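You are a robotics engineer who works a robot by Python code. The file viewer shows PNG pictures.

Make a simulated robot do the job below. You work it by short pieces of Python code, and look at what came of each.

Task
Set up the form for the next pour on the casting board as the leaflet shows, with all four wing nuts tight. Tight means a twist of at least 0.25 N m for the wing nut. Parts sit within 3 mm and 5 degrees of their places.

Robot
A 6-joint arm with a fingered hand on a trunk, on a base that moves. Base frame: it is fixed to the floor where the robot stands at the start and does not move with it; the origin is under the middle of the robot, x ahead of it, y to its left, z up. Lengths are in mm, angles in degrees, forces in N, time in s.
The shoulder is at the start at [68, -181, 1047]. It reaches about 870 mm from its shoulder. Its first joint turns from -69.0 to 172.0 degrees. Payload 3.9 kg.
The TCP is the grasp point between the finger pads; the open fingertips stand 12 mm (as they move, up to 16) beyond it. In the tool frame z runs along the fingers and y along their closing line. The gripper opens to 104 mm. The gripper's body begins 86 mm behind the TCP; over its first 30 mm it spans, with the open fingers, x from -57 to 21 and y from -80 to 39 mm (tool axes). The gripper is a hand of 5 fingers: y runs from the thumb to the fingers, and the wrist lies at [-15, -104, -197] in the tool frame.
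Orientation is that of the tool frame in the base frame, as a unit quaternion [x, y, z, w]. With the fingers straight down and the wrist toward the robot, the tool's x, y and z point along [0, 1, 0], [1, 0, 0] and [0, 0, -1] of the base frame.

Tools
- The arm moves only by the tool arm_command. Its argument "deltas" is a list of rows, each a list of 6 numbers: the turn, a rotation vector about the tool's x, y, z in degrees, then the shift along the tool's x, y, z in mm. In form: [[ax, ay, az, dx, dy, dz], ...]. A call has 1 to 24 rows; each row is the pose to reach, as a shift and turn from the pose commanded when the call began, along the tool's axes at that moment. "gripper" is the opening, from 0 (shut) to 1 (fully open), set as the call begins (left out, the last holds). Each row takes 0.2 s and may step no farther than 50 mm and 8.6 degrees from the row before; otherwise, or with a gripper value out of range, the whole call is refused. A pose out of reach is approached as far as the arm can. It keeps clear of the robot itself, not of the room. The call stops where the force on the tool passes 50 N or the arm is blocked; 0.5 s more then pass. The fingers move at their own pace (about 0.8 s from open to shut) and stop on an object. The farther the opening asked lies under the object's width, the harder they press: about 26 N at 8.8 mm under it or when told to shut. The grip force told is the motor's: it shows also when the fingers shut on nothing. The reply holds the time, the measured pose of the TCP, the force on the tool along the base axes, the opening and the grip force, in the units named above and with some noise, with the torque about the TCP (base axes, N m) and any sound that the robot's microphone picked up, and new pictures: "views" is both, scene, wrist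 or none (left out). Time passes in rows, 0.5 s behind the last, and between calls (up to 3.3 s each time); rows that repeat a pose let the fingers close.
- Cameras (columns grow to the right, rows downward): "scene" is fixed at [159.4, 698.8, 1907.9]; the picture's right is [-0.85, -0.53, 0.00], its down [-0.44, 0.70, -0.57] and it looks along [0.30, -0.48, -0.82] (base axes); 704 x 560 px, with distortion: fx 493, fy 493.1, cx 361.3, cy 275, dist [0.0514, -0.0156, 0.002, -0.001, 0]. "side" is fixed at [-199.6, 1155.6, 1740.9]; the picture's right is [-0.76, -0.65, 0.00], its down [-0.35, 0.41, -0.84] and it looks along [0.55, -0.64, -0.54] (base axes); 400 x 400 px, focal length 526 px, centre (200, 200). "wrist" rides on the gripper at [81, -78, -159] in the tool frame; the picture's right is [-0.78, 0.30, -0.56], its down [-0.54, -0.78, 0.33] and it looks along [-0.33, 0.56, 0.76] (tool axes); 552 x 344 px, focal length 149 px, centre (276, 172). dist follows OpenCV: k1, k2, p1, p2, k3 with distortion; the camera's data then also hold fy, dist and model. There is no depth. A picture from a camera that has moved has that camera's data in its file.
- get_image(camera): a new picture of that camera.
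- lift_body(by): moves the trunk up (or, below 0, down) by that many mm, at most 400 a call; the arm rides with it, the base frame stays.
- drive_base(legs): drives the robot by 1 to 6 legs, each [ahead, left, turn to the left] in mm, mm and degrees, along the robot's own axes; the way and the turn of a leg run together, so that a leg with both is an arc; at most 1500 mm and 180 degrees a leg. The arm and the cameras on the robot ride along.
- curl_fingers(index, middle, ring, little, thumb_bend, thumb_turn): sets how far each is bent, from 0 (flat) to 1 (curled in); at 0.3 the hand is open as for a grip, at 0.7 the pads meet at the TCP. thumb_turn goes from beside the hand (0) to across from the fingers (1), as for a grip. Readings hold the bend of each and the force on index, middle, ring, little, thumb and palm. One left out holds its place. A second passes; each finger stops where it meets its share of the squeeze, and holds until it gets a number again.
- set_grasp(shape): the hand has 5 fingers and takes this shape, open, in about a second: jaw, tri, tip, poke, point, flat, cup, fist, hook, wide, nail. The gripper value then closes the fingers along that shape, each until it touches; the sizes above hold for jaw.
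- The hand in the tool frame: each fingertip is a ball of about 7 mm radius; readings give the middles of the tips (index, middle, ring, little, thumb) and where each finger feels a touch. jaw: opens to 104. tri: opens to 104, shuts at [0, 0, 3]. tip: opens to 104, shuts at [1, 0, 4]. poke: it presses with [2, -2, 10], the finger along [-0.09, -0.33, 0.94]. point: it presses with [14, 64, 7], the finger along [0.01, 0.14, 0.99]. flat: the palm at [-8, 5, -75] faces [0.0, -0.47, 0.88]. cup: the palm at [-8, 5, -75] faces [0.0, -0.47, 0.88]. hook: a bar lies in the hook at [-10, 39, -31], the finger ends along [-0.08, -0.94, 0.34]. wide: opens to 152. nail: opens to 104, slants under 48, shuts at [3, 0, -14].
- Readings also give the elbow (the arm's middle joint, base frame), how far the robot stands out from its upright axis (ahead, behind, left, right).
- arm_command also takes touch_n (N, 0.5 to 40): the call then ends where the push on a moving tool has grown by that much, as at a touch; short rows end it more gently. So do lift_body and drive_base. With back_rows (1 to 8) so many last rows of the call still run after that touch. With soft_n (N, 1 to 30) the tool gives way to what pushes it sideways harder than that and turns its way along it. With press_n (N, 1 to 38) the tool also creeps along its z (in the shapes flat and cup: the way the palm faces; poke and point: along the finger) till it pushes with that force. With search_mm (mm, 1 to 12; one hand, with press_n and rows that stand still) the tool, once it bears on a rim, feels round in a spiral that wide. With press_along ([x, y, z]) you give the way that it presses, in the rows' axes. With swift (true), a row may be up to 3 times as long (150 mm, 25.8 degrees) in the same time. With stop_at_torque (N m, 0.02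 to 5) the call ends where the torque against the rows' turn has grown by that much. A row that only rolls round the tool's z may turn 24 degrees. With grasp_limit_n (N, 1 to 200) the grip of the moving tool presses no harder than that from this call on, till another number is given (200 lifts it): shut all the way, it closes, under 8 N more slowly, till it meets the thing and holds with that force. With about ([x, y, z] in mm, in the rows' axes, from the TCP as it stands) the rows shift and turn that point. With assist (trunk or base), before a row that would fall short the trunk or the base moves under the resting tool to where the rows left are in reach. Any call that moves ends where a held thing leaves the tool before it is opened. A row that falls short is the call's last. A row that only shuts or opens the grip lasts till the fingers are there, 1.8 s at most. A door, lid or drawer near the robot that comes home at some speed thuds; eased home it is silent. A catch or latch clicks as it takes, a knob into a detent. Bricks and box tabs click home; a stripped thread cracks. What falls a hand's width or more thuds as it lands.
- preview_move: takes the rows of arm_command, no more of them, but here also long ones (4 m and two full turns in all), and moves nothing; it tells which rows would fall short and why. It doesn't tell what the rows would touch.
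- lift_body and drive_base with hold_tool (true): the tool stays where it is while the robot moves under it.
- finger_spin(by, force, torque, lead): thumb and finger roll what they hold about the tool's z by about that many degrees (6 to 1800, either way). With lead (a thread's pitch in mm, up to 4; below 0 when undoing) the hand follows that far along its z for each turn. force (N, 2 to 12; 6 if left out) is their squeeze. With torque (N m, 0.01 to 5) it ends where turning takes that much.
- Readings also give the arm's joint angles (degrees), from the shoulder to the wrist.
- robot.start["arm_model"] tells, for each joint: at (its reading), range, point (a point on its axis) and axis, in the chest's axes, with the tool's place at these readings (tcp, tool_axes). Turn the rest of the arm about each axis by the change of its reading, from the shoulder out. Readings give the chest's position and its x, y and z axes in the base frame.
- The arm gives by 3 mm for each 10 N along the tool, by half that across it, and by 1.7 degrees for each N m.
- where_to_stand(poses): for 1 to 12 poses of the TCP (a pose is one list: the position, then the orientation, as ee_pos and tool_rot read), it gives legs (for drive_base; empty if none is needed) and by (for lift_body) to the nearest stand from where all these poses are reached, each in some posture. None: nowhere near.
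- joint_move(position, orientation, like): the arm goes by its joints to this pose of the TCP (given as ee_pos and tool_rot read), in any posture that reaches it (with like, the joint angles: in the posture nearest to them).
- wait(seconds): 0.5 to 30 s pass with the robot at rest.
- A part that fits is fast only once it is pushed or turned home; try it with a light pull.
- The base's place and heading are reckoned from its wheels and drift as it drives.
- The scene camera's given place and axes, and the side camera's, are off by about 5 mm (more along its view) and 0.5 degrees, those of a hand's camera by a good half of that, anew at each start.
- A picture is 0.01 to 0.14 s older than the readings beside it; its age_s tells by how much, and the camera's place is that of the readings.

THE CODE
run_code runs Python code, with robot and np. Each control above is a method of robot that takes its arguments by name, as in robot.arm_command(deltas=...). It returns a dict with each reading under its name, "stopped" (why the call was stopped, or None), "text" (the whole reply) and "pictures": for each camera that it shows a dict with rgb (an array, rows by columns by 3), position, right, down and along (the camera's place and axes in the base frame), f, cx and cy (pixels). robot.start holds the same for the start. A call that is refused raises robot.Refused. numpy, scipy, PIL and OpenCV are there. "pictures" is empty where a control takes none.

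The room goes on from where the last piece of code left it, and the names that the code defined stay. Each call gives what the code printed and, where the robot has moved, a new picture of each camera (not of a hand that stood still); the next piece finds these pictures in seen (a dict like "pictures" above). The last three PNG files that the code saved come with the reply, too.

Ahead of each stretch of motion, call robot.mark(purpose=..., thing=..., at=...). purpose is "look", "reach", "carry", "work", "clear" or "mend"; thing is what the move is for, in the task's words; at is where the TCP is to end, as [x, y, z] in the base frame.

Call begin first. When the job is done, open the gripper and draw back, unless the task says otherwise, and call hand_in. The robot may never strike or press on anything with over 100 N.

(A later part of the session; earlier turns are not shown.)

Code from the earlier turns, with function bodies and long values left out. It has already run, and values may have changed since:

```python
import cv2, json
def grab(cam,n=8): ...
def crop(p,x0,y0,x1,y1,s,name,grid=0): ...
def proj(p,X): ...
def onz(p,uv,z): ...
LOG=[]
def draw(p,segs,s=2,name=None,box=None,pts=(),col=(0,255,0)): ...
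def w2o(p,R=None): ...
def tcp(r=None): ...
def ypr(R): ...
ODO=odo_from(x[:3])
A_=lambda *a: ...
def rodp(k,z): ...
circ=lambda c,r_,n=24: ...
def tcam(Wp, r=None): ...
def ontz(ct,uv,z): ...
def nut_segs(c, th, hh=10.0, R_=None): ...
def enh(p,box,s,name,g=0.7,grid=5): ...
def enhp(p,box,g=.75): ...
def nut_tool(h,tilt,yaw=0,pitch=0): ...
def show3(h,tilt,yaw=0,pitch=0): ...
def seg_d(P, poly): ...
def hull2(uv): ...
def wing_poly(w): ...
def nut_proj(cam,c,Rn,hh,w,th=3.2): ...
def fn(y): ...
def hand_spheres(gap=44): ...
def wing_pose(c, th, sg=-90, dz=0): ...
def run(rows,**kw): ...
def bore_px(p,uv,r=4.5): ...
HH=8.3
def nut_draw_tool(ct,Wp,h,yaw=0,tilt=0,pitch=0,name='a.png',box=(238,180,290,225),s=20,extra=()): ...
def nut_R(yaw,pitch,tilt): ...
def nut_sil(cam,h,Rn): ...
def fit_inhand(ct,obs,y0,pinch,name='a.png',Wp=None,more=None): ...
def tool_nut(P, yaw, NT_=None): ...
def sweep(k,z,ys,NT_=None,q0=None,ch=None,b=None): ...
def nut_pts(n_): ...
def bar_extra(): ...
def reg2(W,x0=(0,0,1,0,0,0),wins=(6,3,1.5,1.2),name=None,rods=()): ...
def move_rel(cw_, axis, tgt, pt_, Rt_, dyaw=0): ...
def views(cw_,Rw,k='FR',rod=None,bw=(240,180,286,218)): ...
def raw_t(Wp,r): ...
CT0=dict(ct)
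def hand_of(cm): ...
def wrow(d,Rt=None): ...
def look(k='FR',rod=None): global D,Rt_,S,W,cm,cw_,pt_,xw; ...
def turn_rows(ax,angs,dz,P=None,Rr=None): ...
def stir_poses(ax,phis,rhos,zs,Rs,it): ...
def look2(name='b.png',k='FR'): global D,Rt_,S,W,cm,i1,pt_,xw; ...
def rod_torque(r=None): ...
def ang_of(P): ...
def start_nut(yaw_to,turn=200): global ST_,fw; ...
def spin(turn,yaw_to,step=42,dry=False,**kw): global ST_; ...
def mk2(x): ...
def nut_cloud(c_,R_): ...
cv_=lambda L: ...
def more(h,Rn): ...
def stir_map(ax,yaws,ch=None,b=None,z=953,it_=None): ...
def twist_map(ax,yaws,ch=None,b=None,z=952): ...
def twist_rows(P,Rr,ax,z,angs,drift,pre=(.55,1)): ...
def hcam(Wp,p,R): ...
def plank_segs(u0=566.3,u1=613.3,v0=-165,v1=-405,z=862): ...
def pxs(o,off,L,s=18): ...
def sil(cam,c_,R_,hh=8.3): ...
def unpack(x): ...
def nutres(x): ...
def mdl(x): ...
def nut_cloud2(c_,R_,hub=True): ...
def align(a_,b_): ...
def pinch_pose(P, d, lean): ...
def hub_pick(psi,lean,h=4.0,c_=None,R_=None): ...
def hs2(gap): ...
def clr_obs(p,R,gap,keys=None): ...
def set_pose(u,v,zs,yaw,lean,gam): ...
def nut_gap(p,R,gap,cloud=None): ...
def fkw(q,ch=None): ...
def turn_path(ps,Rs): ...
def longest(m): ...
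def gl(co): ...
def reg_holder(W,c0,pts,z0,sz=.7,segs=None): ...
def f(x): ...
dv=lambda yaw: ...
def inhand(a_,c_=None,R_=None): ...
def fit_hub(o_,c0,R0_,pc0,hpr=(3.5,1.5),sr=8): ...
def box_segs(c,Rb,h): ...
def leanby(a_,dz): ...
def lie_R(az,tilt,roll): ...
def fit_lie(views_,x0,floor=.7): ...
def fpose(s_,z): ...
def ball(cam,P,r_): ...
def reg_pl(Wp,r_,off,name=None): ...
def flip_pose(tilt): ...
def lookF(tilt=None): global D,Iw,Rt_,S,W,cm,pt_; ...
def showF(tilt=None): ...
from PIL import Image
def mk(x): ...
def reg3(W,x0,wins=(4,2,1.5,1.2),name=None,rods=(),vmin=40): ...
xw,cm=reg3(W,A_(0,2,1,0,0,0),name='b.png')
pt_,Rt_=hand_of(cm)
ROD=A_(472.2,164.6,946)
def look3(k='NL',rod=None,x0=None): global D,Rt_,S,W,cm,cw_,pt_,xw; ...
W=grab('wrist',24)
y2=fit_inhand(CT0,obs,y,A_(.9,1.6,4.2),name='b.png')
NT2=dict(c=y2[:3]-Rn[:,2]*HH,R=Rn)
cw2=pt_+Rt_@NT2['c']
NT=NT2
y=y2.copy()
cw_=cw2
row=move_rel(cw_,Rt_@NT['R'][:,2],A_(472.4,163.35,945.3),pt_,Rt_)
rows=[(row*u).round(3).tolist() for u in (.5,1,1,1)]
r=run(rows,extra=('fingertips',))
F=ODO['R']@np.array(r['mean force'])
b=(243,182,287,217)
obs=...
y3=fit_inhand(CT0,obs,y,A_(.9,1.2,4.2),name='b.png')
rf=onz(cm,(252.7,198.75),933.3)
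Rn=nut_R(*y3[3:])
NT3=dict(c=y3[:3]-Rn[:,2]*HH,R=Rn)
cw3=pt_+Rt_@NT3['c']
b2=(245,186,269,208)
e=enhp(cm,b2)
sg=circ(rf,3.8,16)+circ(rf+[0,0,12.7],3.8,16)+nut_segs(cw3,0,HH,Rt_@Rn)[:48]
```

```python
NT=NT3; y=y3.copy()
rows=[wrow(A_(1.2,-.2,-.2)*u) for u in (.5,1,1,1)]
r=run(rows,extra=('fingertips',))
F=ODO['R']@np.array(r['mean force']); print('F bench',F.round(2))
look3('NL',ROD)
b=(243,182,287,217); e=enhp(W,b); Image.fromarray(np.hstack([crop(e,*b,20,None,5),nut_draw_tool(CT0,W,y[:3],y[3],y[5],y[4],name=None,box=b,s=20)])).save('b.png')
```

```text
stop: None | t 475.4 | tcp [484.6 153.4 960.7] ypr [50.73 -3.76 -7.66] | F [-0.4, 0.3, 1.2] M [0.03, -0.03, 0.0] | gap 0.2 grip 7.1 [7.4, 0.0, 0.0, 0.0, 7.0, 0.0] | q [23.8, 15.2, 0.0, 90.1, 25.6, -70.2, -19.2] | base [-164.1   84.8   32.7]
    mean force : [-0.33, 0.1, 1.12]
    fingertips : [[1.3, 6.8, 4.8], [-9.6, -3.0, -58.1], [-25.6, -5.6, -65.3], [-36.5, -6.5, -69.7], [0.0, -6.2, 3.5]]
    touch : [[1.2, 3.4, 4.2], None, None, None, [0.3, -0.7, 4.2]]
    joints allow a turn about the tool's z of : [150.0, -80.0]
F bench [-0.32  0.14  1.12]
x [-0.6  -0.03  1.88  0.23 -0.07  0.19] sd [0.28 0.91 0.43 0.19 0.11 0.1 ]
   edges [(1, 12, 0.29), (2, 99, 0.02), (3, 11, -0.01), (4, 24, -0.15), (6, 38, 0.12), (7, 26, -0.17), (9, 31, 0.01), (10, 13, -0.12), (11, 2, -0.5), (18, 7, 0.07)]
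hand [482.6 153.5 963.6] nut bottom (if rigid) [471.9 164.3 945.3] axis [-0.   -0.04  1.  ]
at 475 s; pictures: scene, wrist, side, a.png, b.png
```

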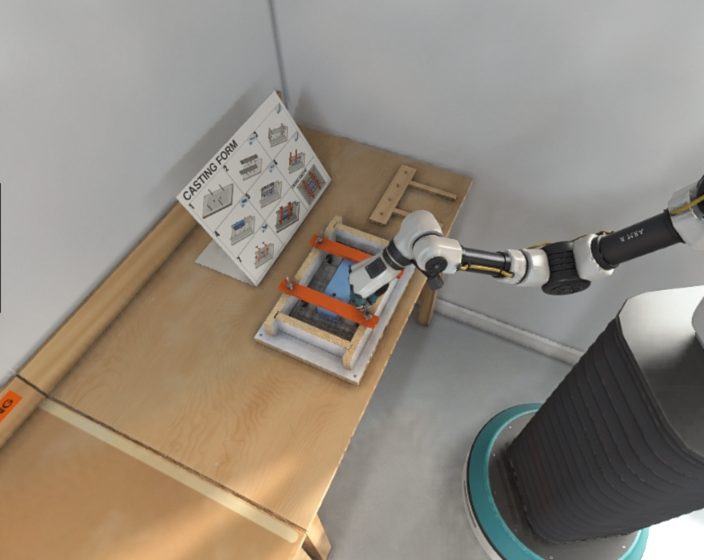

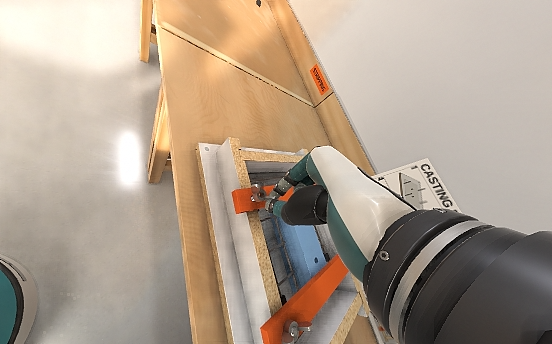

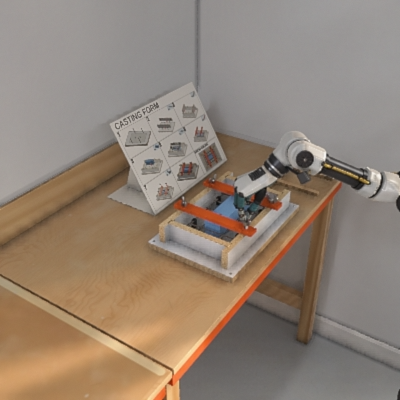

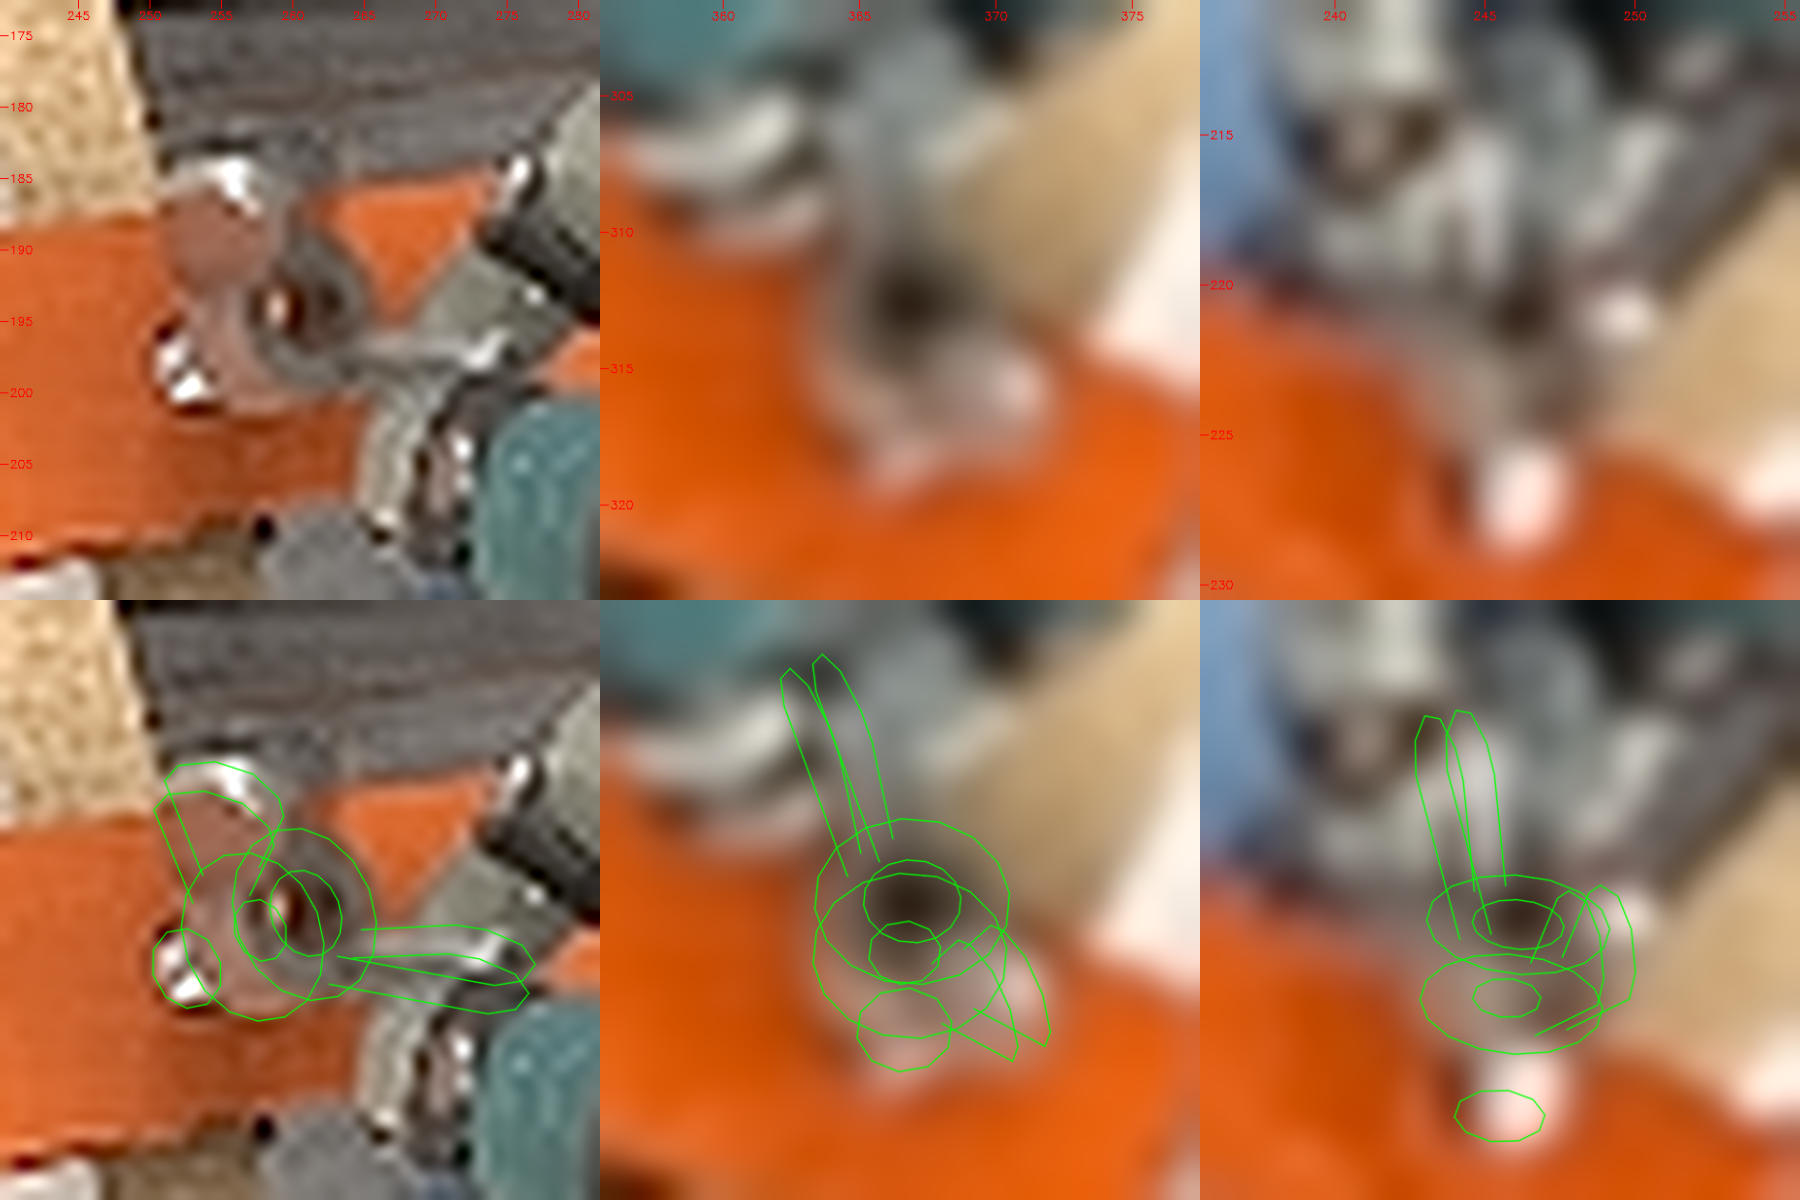

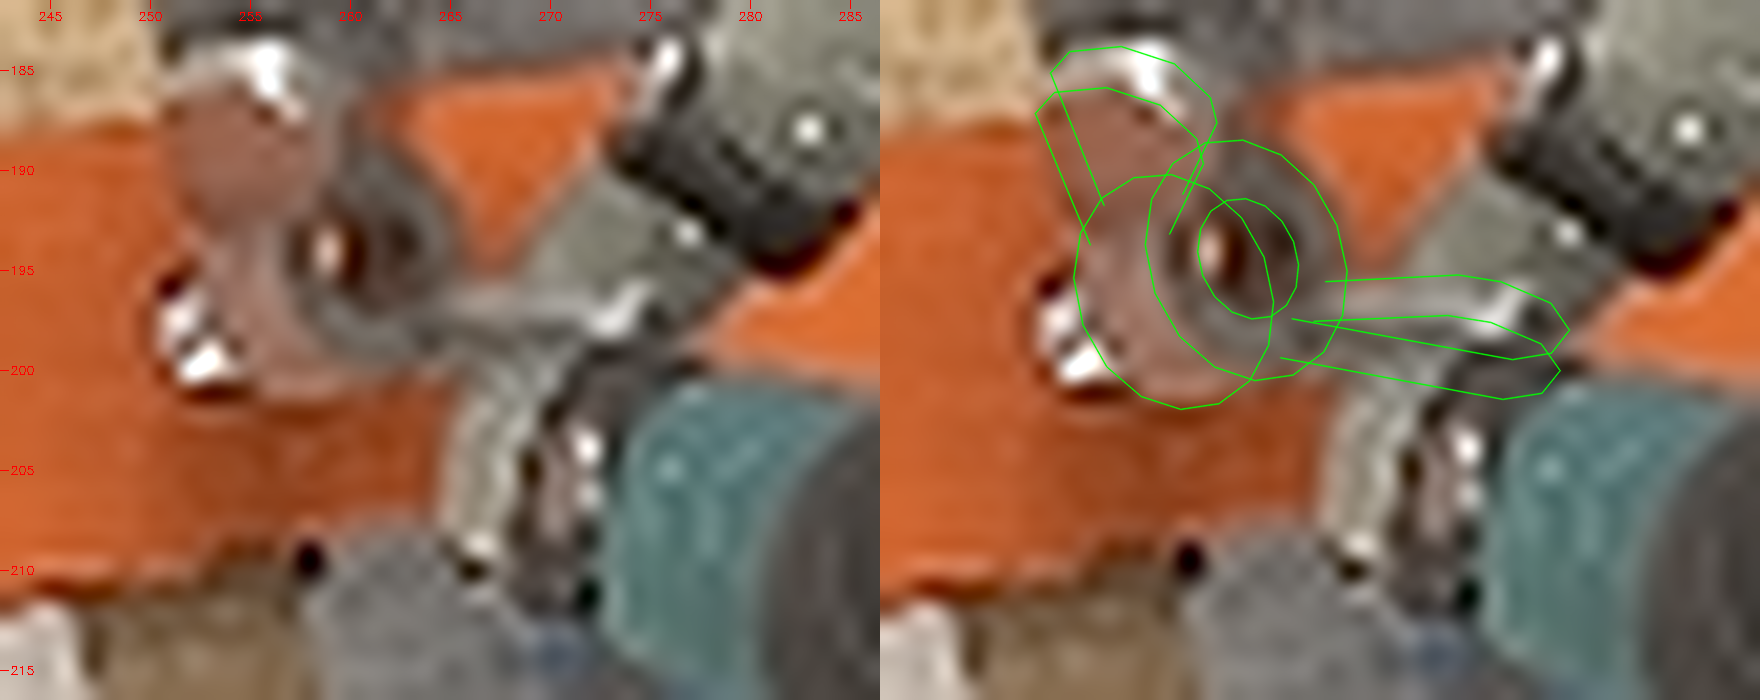

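```python
W=grab('wrist',40); cm['f32']=W['f32']; cm['rgb']=W['rgb']
u=proj(cm,rodp('NR',943))[0].round().astype(int); b=(u[0]-18,u[1]-15,u[0]+20,min(u[1]+15,344)); e=enhp(cm,b)
R_=A_(472.0,13.8,0)
Image.fromarray(np.hstack([crop(e,*b,22,None,5),draw(e,circ(R_+[0,0,946],3,16)+circ(R_+[0,0,941.6],8,16)+circ(R_+[0,0,941.6],4,16),22,None,box=b)])).save('a.png')
b2=(246,184,270,206); e=enhp(cm,b2,1.0)
im=e['rgb'][b2[1]:b2[3],b2[0]:b2[2]]
Image.fromarray(np.hstack([cv2.resize(im,None,fx=36,fy=36,interpolation=cv2.INTER_NEAREST),crop(e,*b2,36,None,2)])).save('b.png')
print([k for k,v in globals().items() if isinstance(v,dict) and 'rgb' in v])
```

```text
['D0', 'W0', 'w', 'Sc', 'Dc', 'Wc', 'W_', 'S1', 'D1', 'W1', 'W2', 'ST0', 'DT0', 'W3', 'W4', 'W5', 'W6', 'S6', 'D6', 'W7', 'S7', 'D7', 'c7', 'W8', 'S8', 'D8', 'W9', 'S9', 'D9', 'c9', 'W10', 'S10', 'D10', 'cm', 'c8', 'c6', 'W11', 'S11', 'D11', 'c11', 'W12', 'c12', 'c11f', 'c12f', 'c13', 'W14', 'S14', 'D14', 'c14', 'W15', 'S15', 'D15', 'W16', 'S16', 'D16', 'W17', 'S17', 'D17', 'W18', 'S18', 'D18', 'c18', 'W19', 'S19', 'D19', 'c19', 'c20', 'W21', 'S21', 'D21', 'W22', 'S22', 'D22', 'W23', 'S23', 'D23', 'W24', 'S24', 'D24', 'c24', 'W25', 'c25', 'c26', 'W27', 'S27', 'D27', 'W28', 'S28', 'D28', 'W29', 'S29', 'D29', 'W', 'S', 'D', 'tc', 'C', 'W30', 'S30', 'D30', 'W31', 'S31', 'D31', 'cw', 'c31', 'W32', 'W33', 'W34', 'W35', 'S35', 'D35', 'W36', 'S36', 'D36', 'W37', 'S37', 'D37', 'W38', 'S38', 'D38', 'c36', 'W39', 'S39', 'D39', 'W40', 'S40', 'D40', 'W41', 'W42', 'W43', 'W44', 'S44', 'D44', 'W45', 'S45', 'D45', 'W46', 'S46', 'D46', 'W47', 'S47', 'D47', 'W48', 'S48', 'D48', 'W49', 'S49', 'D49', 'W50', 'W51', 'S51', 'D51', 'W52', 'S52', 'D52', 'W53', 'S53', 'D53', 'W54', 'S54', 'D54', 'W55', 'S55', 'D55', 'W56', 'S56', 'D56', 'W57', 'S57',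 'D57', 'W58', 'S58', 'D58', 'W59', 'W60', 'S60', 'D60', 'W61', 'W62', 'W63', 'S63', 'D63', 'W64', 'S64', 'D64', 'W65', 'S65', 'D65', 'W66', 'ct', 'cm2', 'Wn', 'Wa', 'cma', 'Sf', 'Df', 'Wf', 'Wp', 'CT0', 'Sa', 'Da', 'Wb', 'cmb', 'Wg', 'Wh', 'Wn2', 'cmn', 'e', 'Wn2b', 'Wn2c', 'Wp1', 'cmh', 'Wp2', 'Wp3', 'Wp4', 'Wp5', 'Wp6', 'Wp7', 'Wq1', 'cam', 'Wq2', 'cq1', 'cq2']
at 475 s; pictures: a.png, b.png
```

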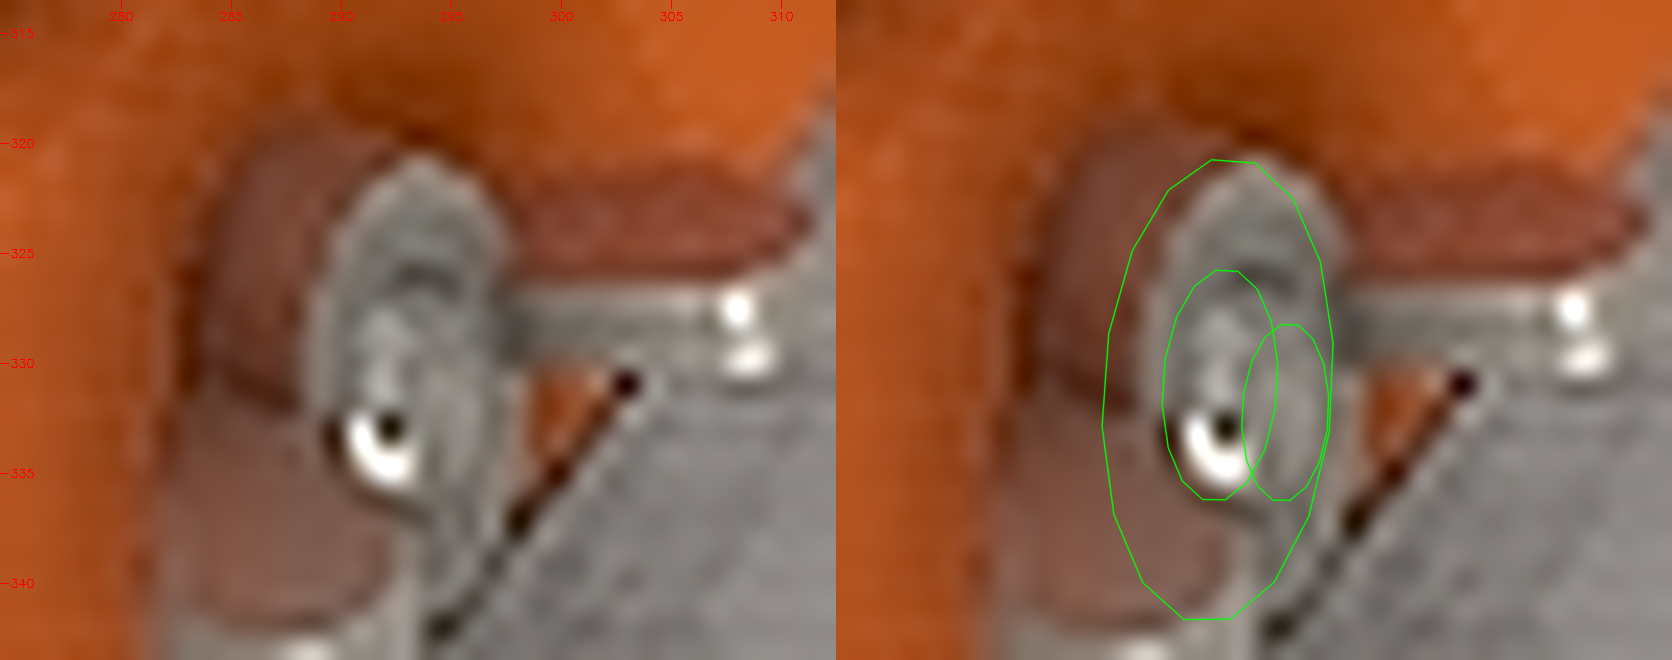

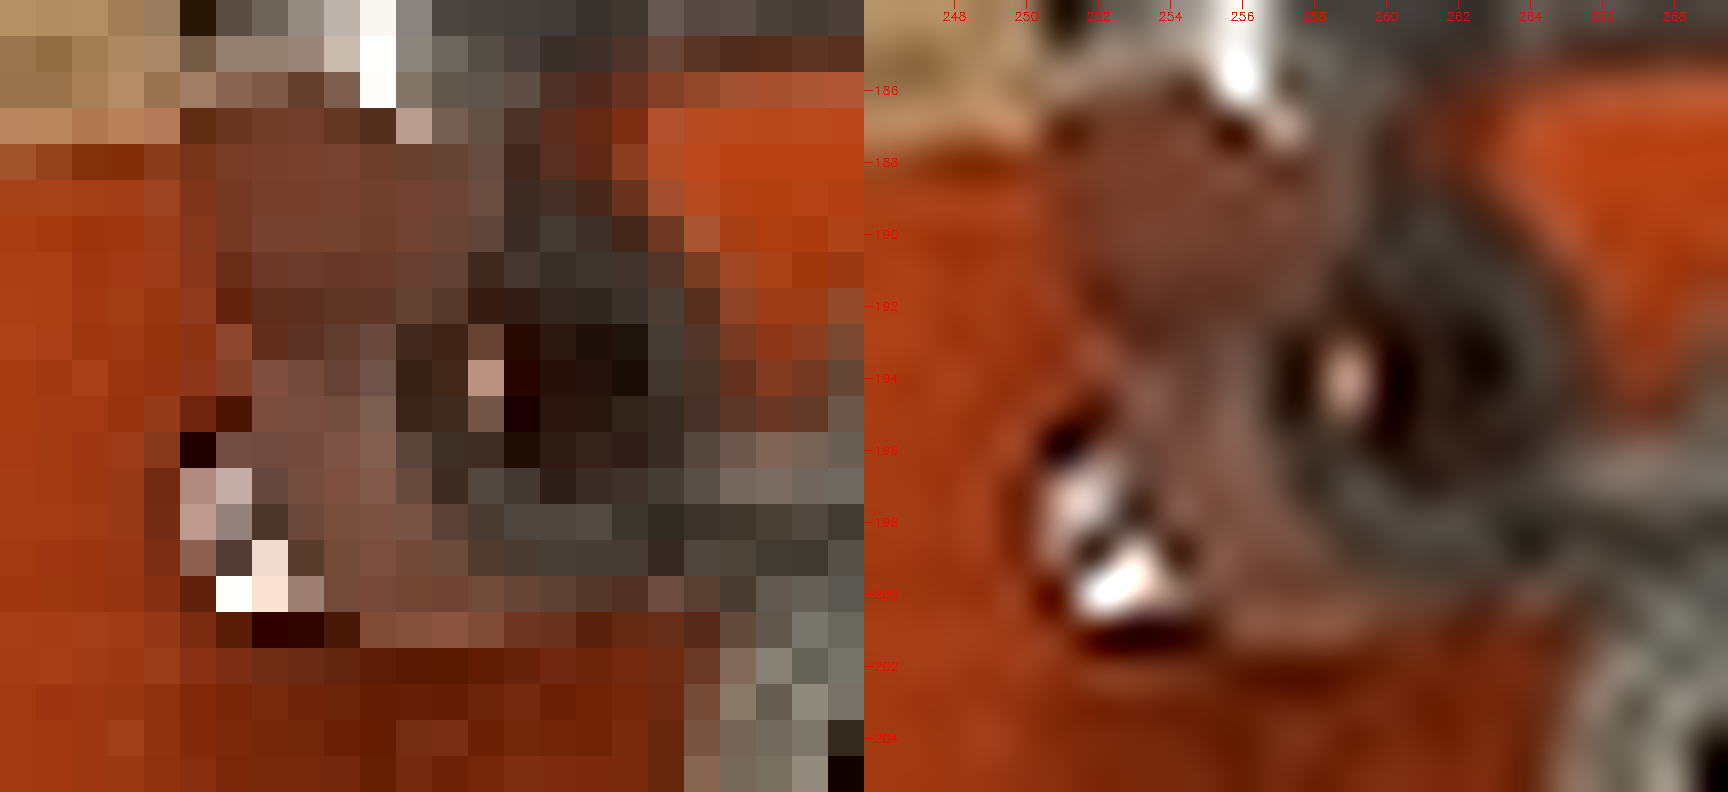

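```python
robot.mark(purpose='mend',thing='wing nut',at=w2o(pt_+[0,-.8,-5]).tolist())
Wprev=W
rows=[wrow(v) for v in ((0,-.1,.9),(-.2,-.8,1.2),(-.2,-.8,1.2),(-.2,-.8,1.2))]
r=run(rows,extra=('fingertips',))
F=ODO['R']@np.array(r['mean force']); print('F bench',F.round(2))
look3('NL',ROD)
W=grab('wrist',40); cm['f32']=W['f32']; cm['rgb']=W['rgb']
b=(243,182,287,217); e=enhp(W,b); Image.fromarray(np.hstack([crop(e,*b,20,None,5),nut_draw_tool(CT0,W,y[:3],y[3],y[5],y[4],name=None,box=b,s=20)])).save('b.png')
b2=(246,184,270,206); e=enhp(cm,b2,1.0); im=e['rgb'][b2[1]:b2[3],b2[0]:b2[2]]
Image.fromarray(np.hstack([cv2.resize(im,None,fx=36,fy=36,interpolation=cv2.INTER_NEAREST),crop(e,*b2,36,None,2)])).save('c.png')
```

```text
stop: None | t 476.3 | tcp [483.2 153.  961.5] ypr [50.77 -3.79 -7.54] | F [-0.8, 0.1, 0.4] M [0.01, 0.01, -0.01] | gap 0.2 grip 6.6 [7.1, 0.1, 0.0, 0.0, 7.0, 0.0] | q [23.8, 15.3, 0.0, 90.2, 25.7, -70.4, -19.1] | base [-164.1   84.8   32.7]
    mean force : [-0.16, 0.36, -0.07]
    fingertips : [[1.3, 6.8, 4.8], [-9.6, -3.0, -58.1], [-25.6, -5.6, -65.3], [-36.5, -6.5, -69.7], [0.2, -7.6, 4.5]]
    touch : [[0.6, 3.0, 4.0], None, None, None, [1.1, -2.0, 4.0]]
    joints allow a turn about the tool's z of : [150.0, -80.0]
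F bench [-0.12  0.38 -0.07]
x [-0.84 -0.03  2.14  0.15 -0.04 -0.01] sd [0.27 0.85 0.42 0.18 0.1  0.09]
   edges [(1, 12, 0.33), (2, 99, 0.01), (3, 11, -0.05), (4, 24, -0.15), (6, 37, 0.09), (7, 25, -0.17), (9, 31, 0.01), (10, 12, -0.07), (11, 3, -0.75), (18, 7, 0.08)]
hand [483.  152.6 964.3] nut bottom (if rigid) [472.2 163.3 946. ] axis [-0.   -0.04  1.  ]
at 476 s; pictures: scene, wrist, side, a.png, b.png, c.png
```

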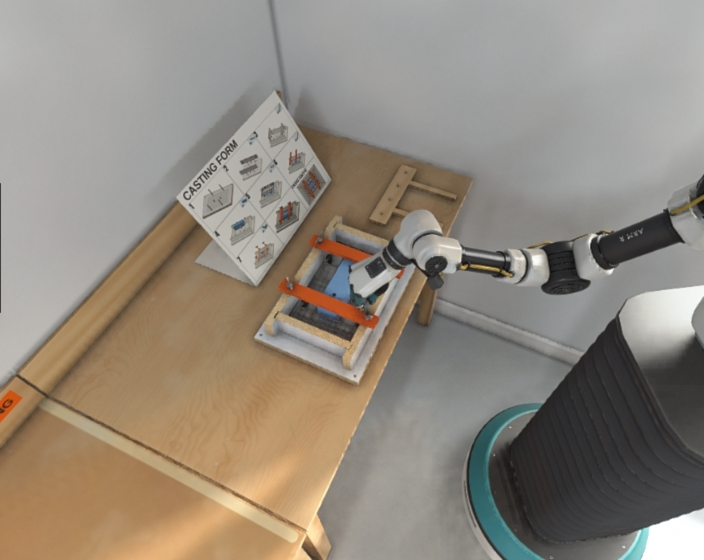

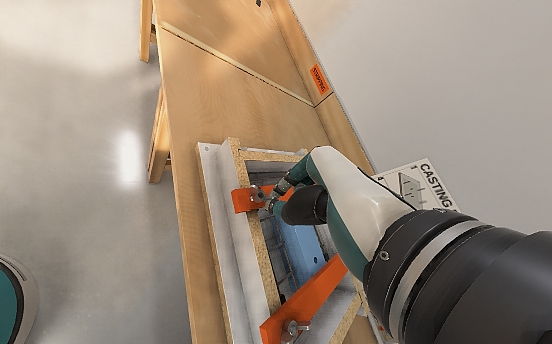

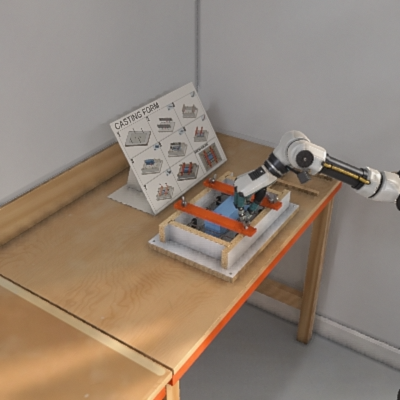

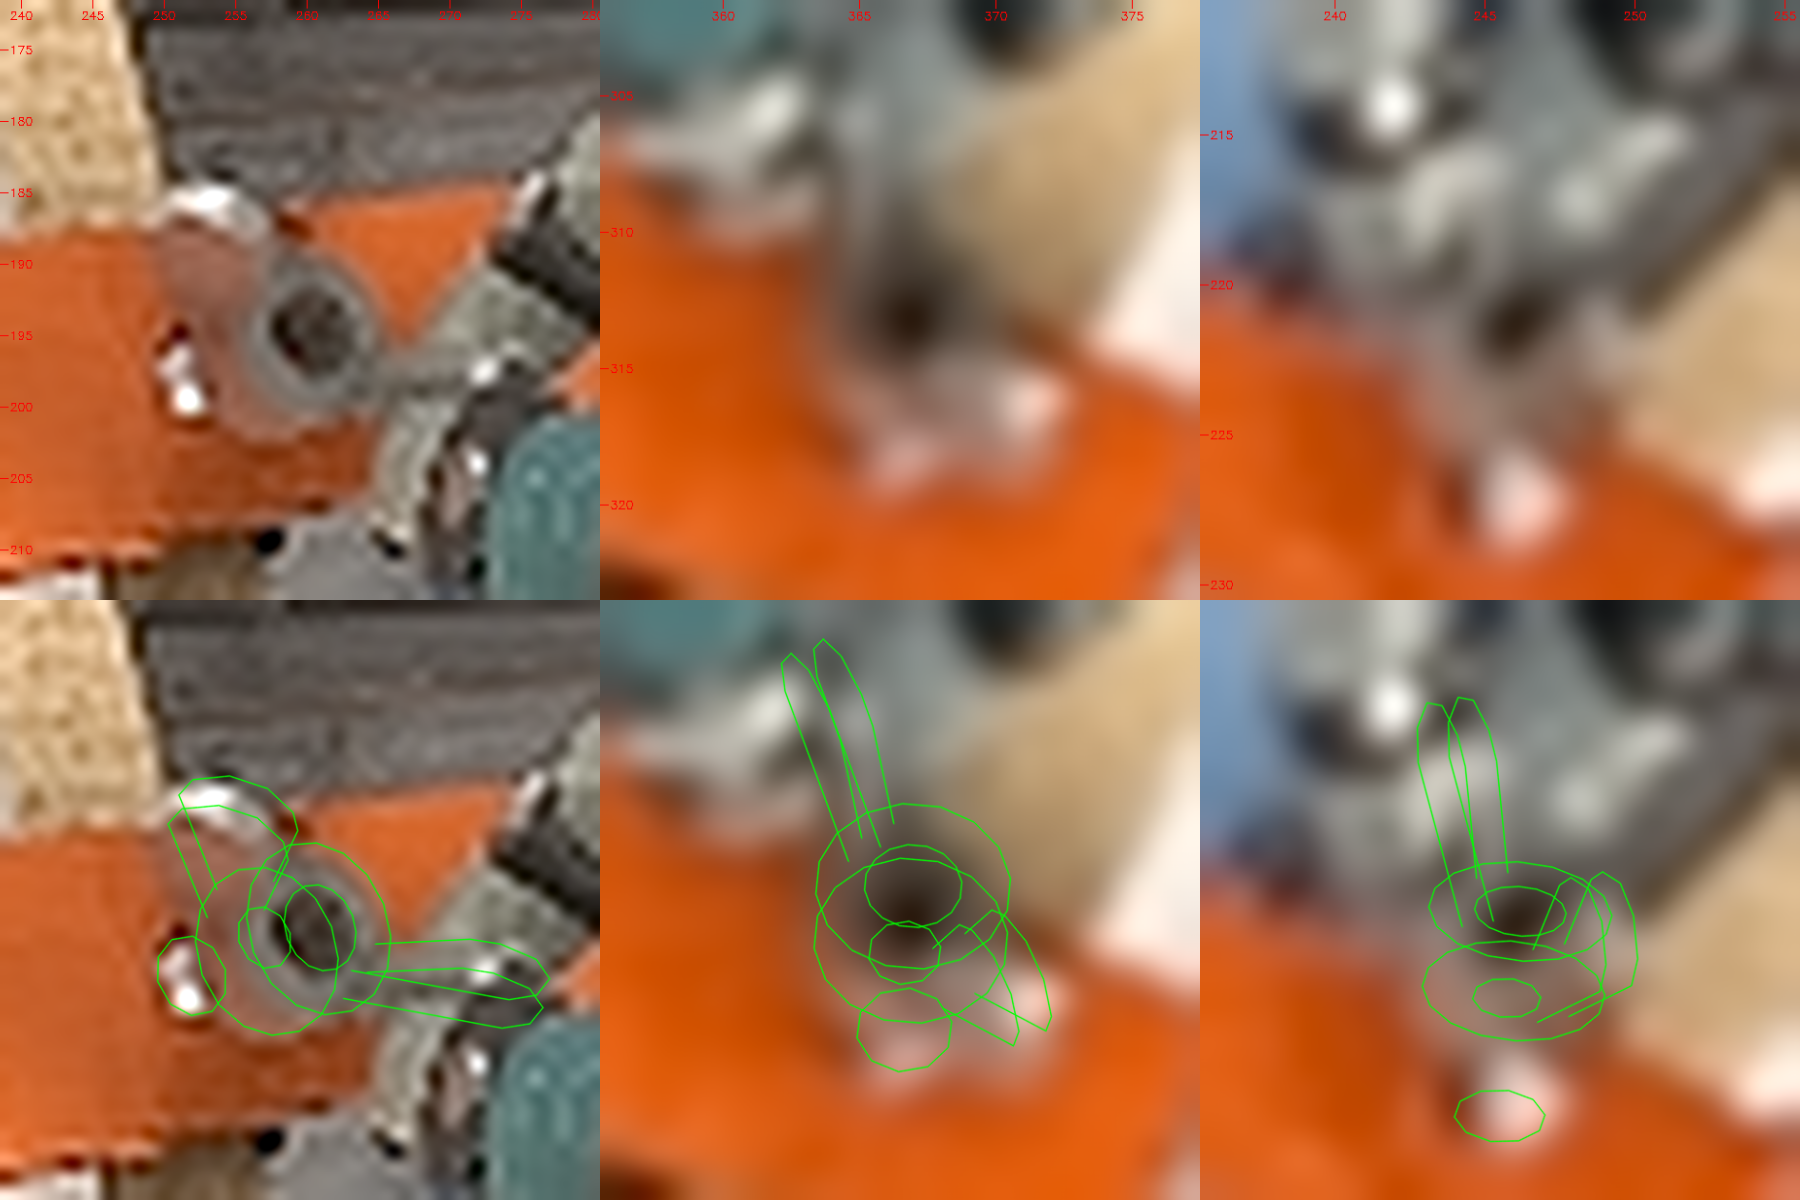

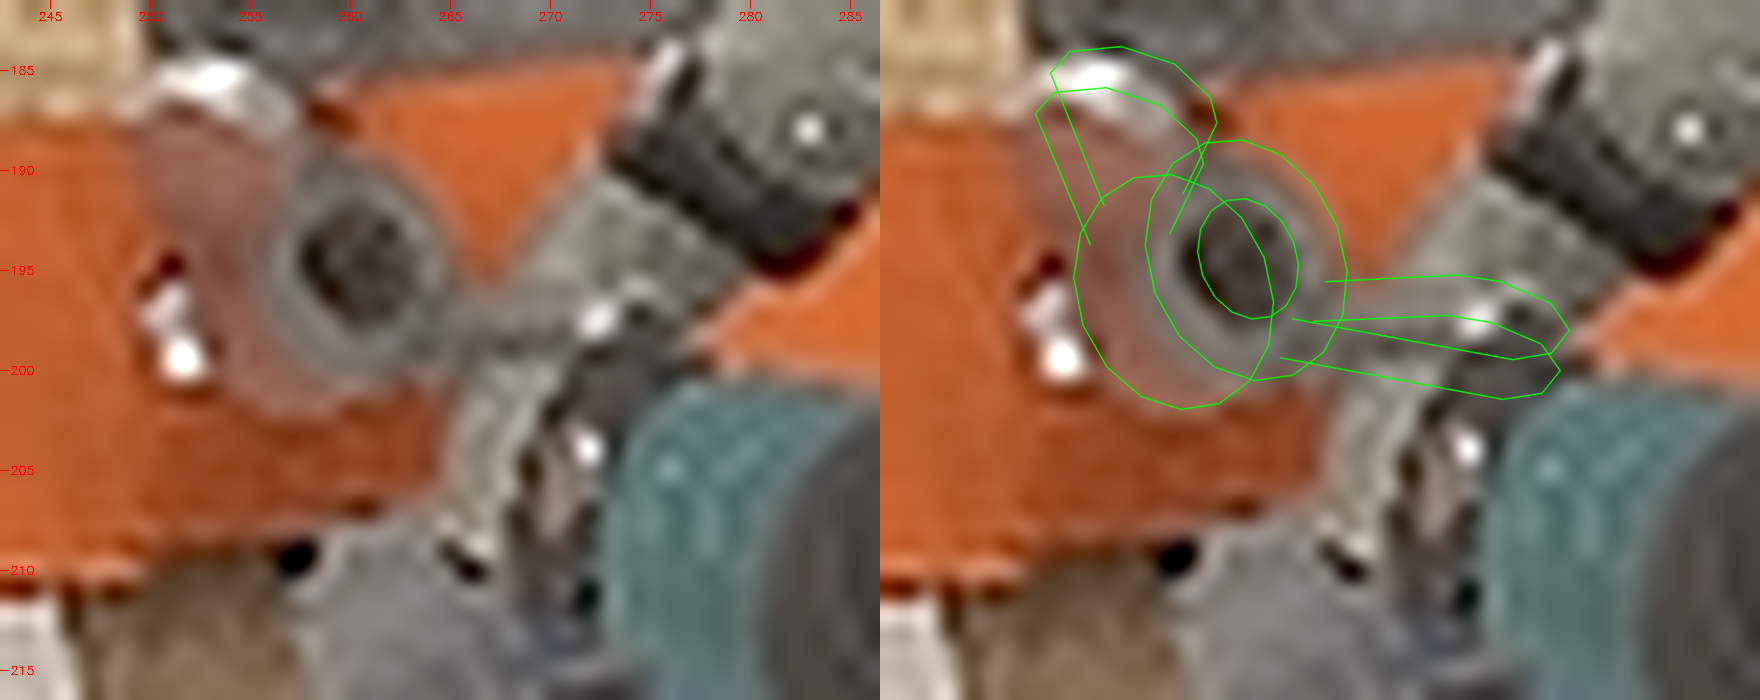

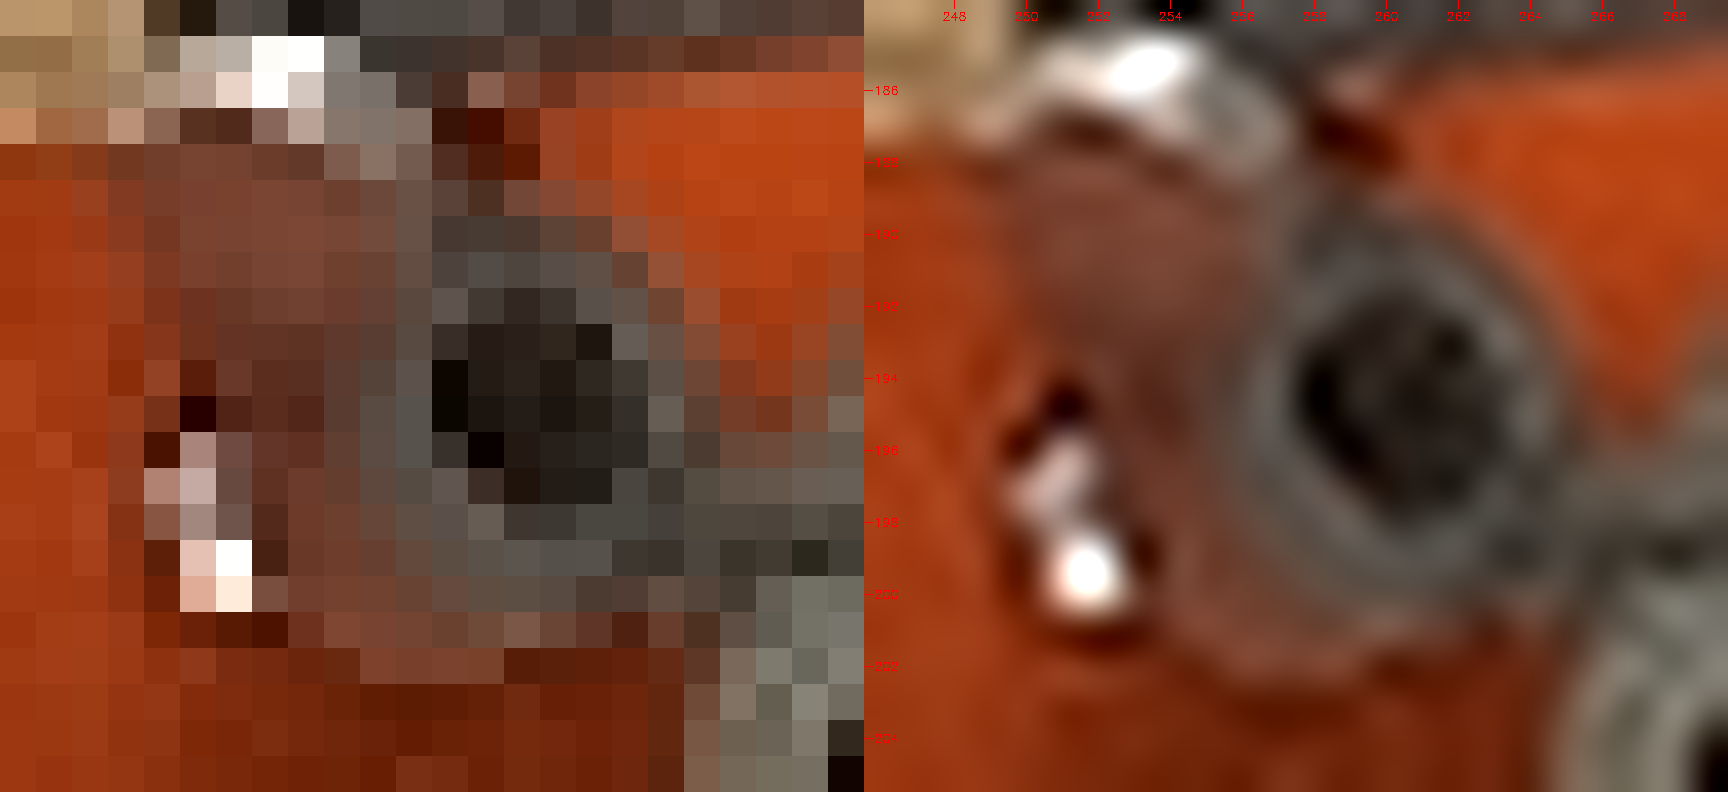

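```python
robot.mark(purpose='carry',thing='wing nut',at=w2o(pt_+[0,.4,-5]).tolist())
r=run([wrow([-.1,.4,-z]) for z in (1.2,2.6,4,5.2,6.2)],touch_n=2,ok=True,extra=('fingertips',))
look3('NL',ROD)
b=(243,182,287,217); e=enhp(W,b); Image.fromarray(np.hstack([crop(e,*b,20,None,5),nut_draw_tool(CT0,W,y[:3],y[3],y[5],y[4],name=None,box=b,s=20)])).save('b.png')
```

```text
stop: None | t 477.6 | tcp [483.2 152.2 956.8] ypr [50.76 -3.9  -7.57] | F [0.0, 0.1, 1.0] M [0.02, 0.01, 0.0] | gap 0.2 grip 6.9 [8.3, 0.1, 0.0, 0.0, 7.8, 0.0] | q [23.6, 15.1, 0.0, 89.6, 25.6, -69.5, -19.4] | base [-164.1   84.8   32.7]
    fingertips : [[0.8, 6.9, 3.8], [-9.6, -3.0, -58.1], [-25.6, -5.6, -65.3], [-36.5, -6.5, -69.7], [-0.4, -6.3, 3.2]]
    touch : [[1.2, 3.2, 4.1], None, None, None, [-0.4, -0.4, 3.8]]
    joints allow a turn about the tool's z of : [150.0, -80.0]
x [-1.16 -0.48  2.48  0.23 -0.05  0.13] sd [0.32 0.87 0.44 0.2  0.13 0.1 ]
   edges [(1, 12, 0.3), (2, 100, 0.02), (3, 11, -0.06), (4, 24, -0.16), (6, 38, 0.11), (7, 26, -0.15), (9, 29, 0.0), (10, 13, -0.08), (11, 2, -0.53), (18, 3, 0.23)]
hand [483.1 152.5 959.1] nut bottom (if rigid) [472.4 163.3 940.8] axis [-0.   -0.04  1.  ]
at 478 s; pictures: scene, wrist, side, a.png, b.png
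```

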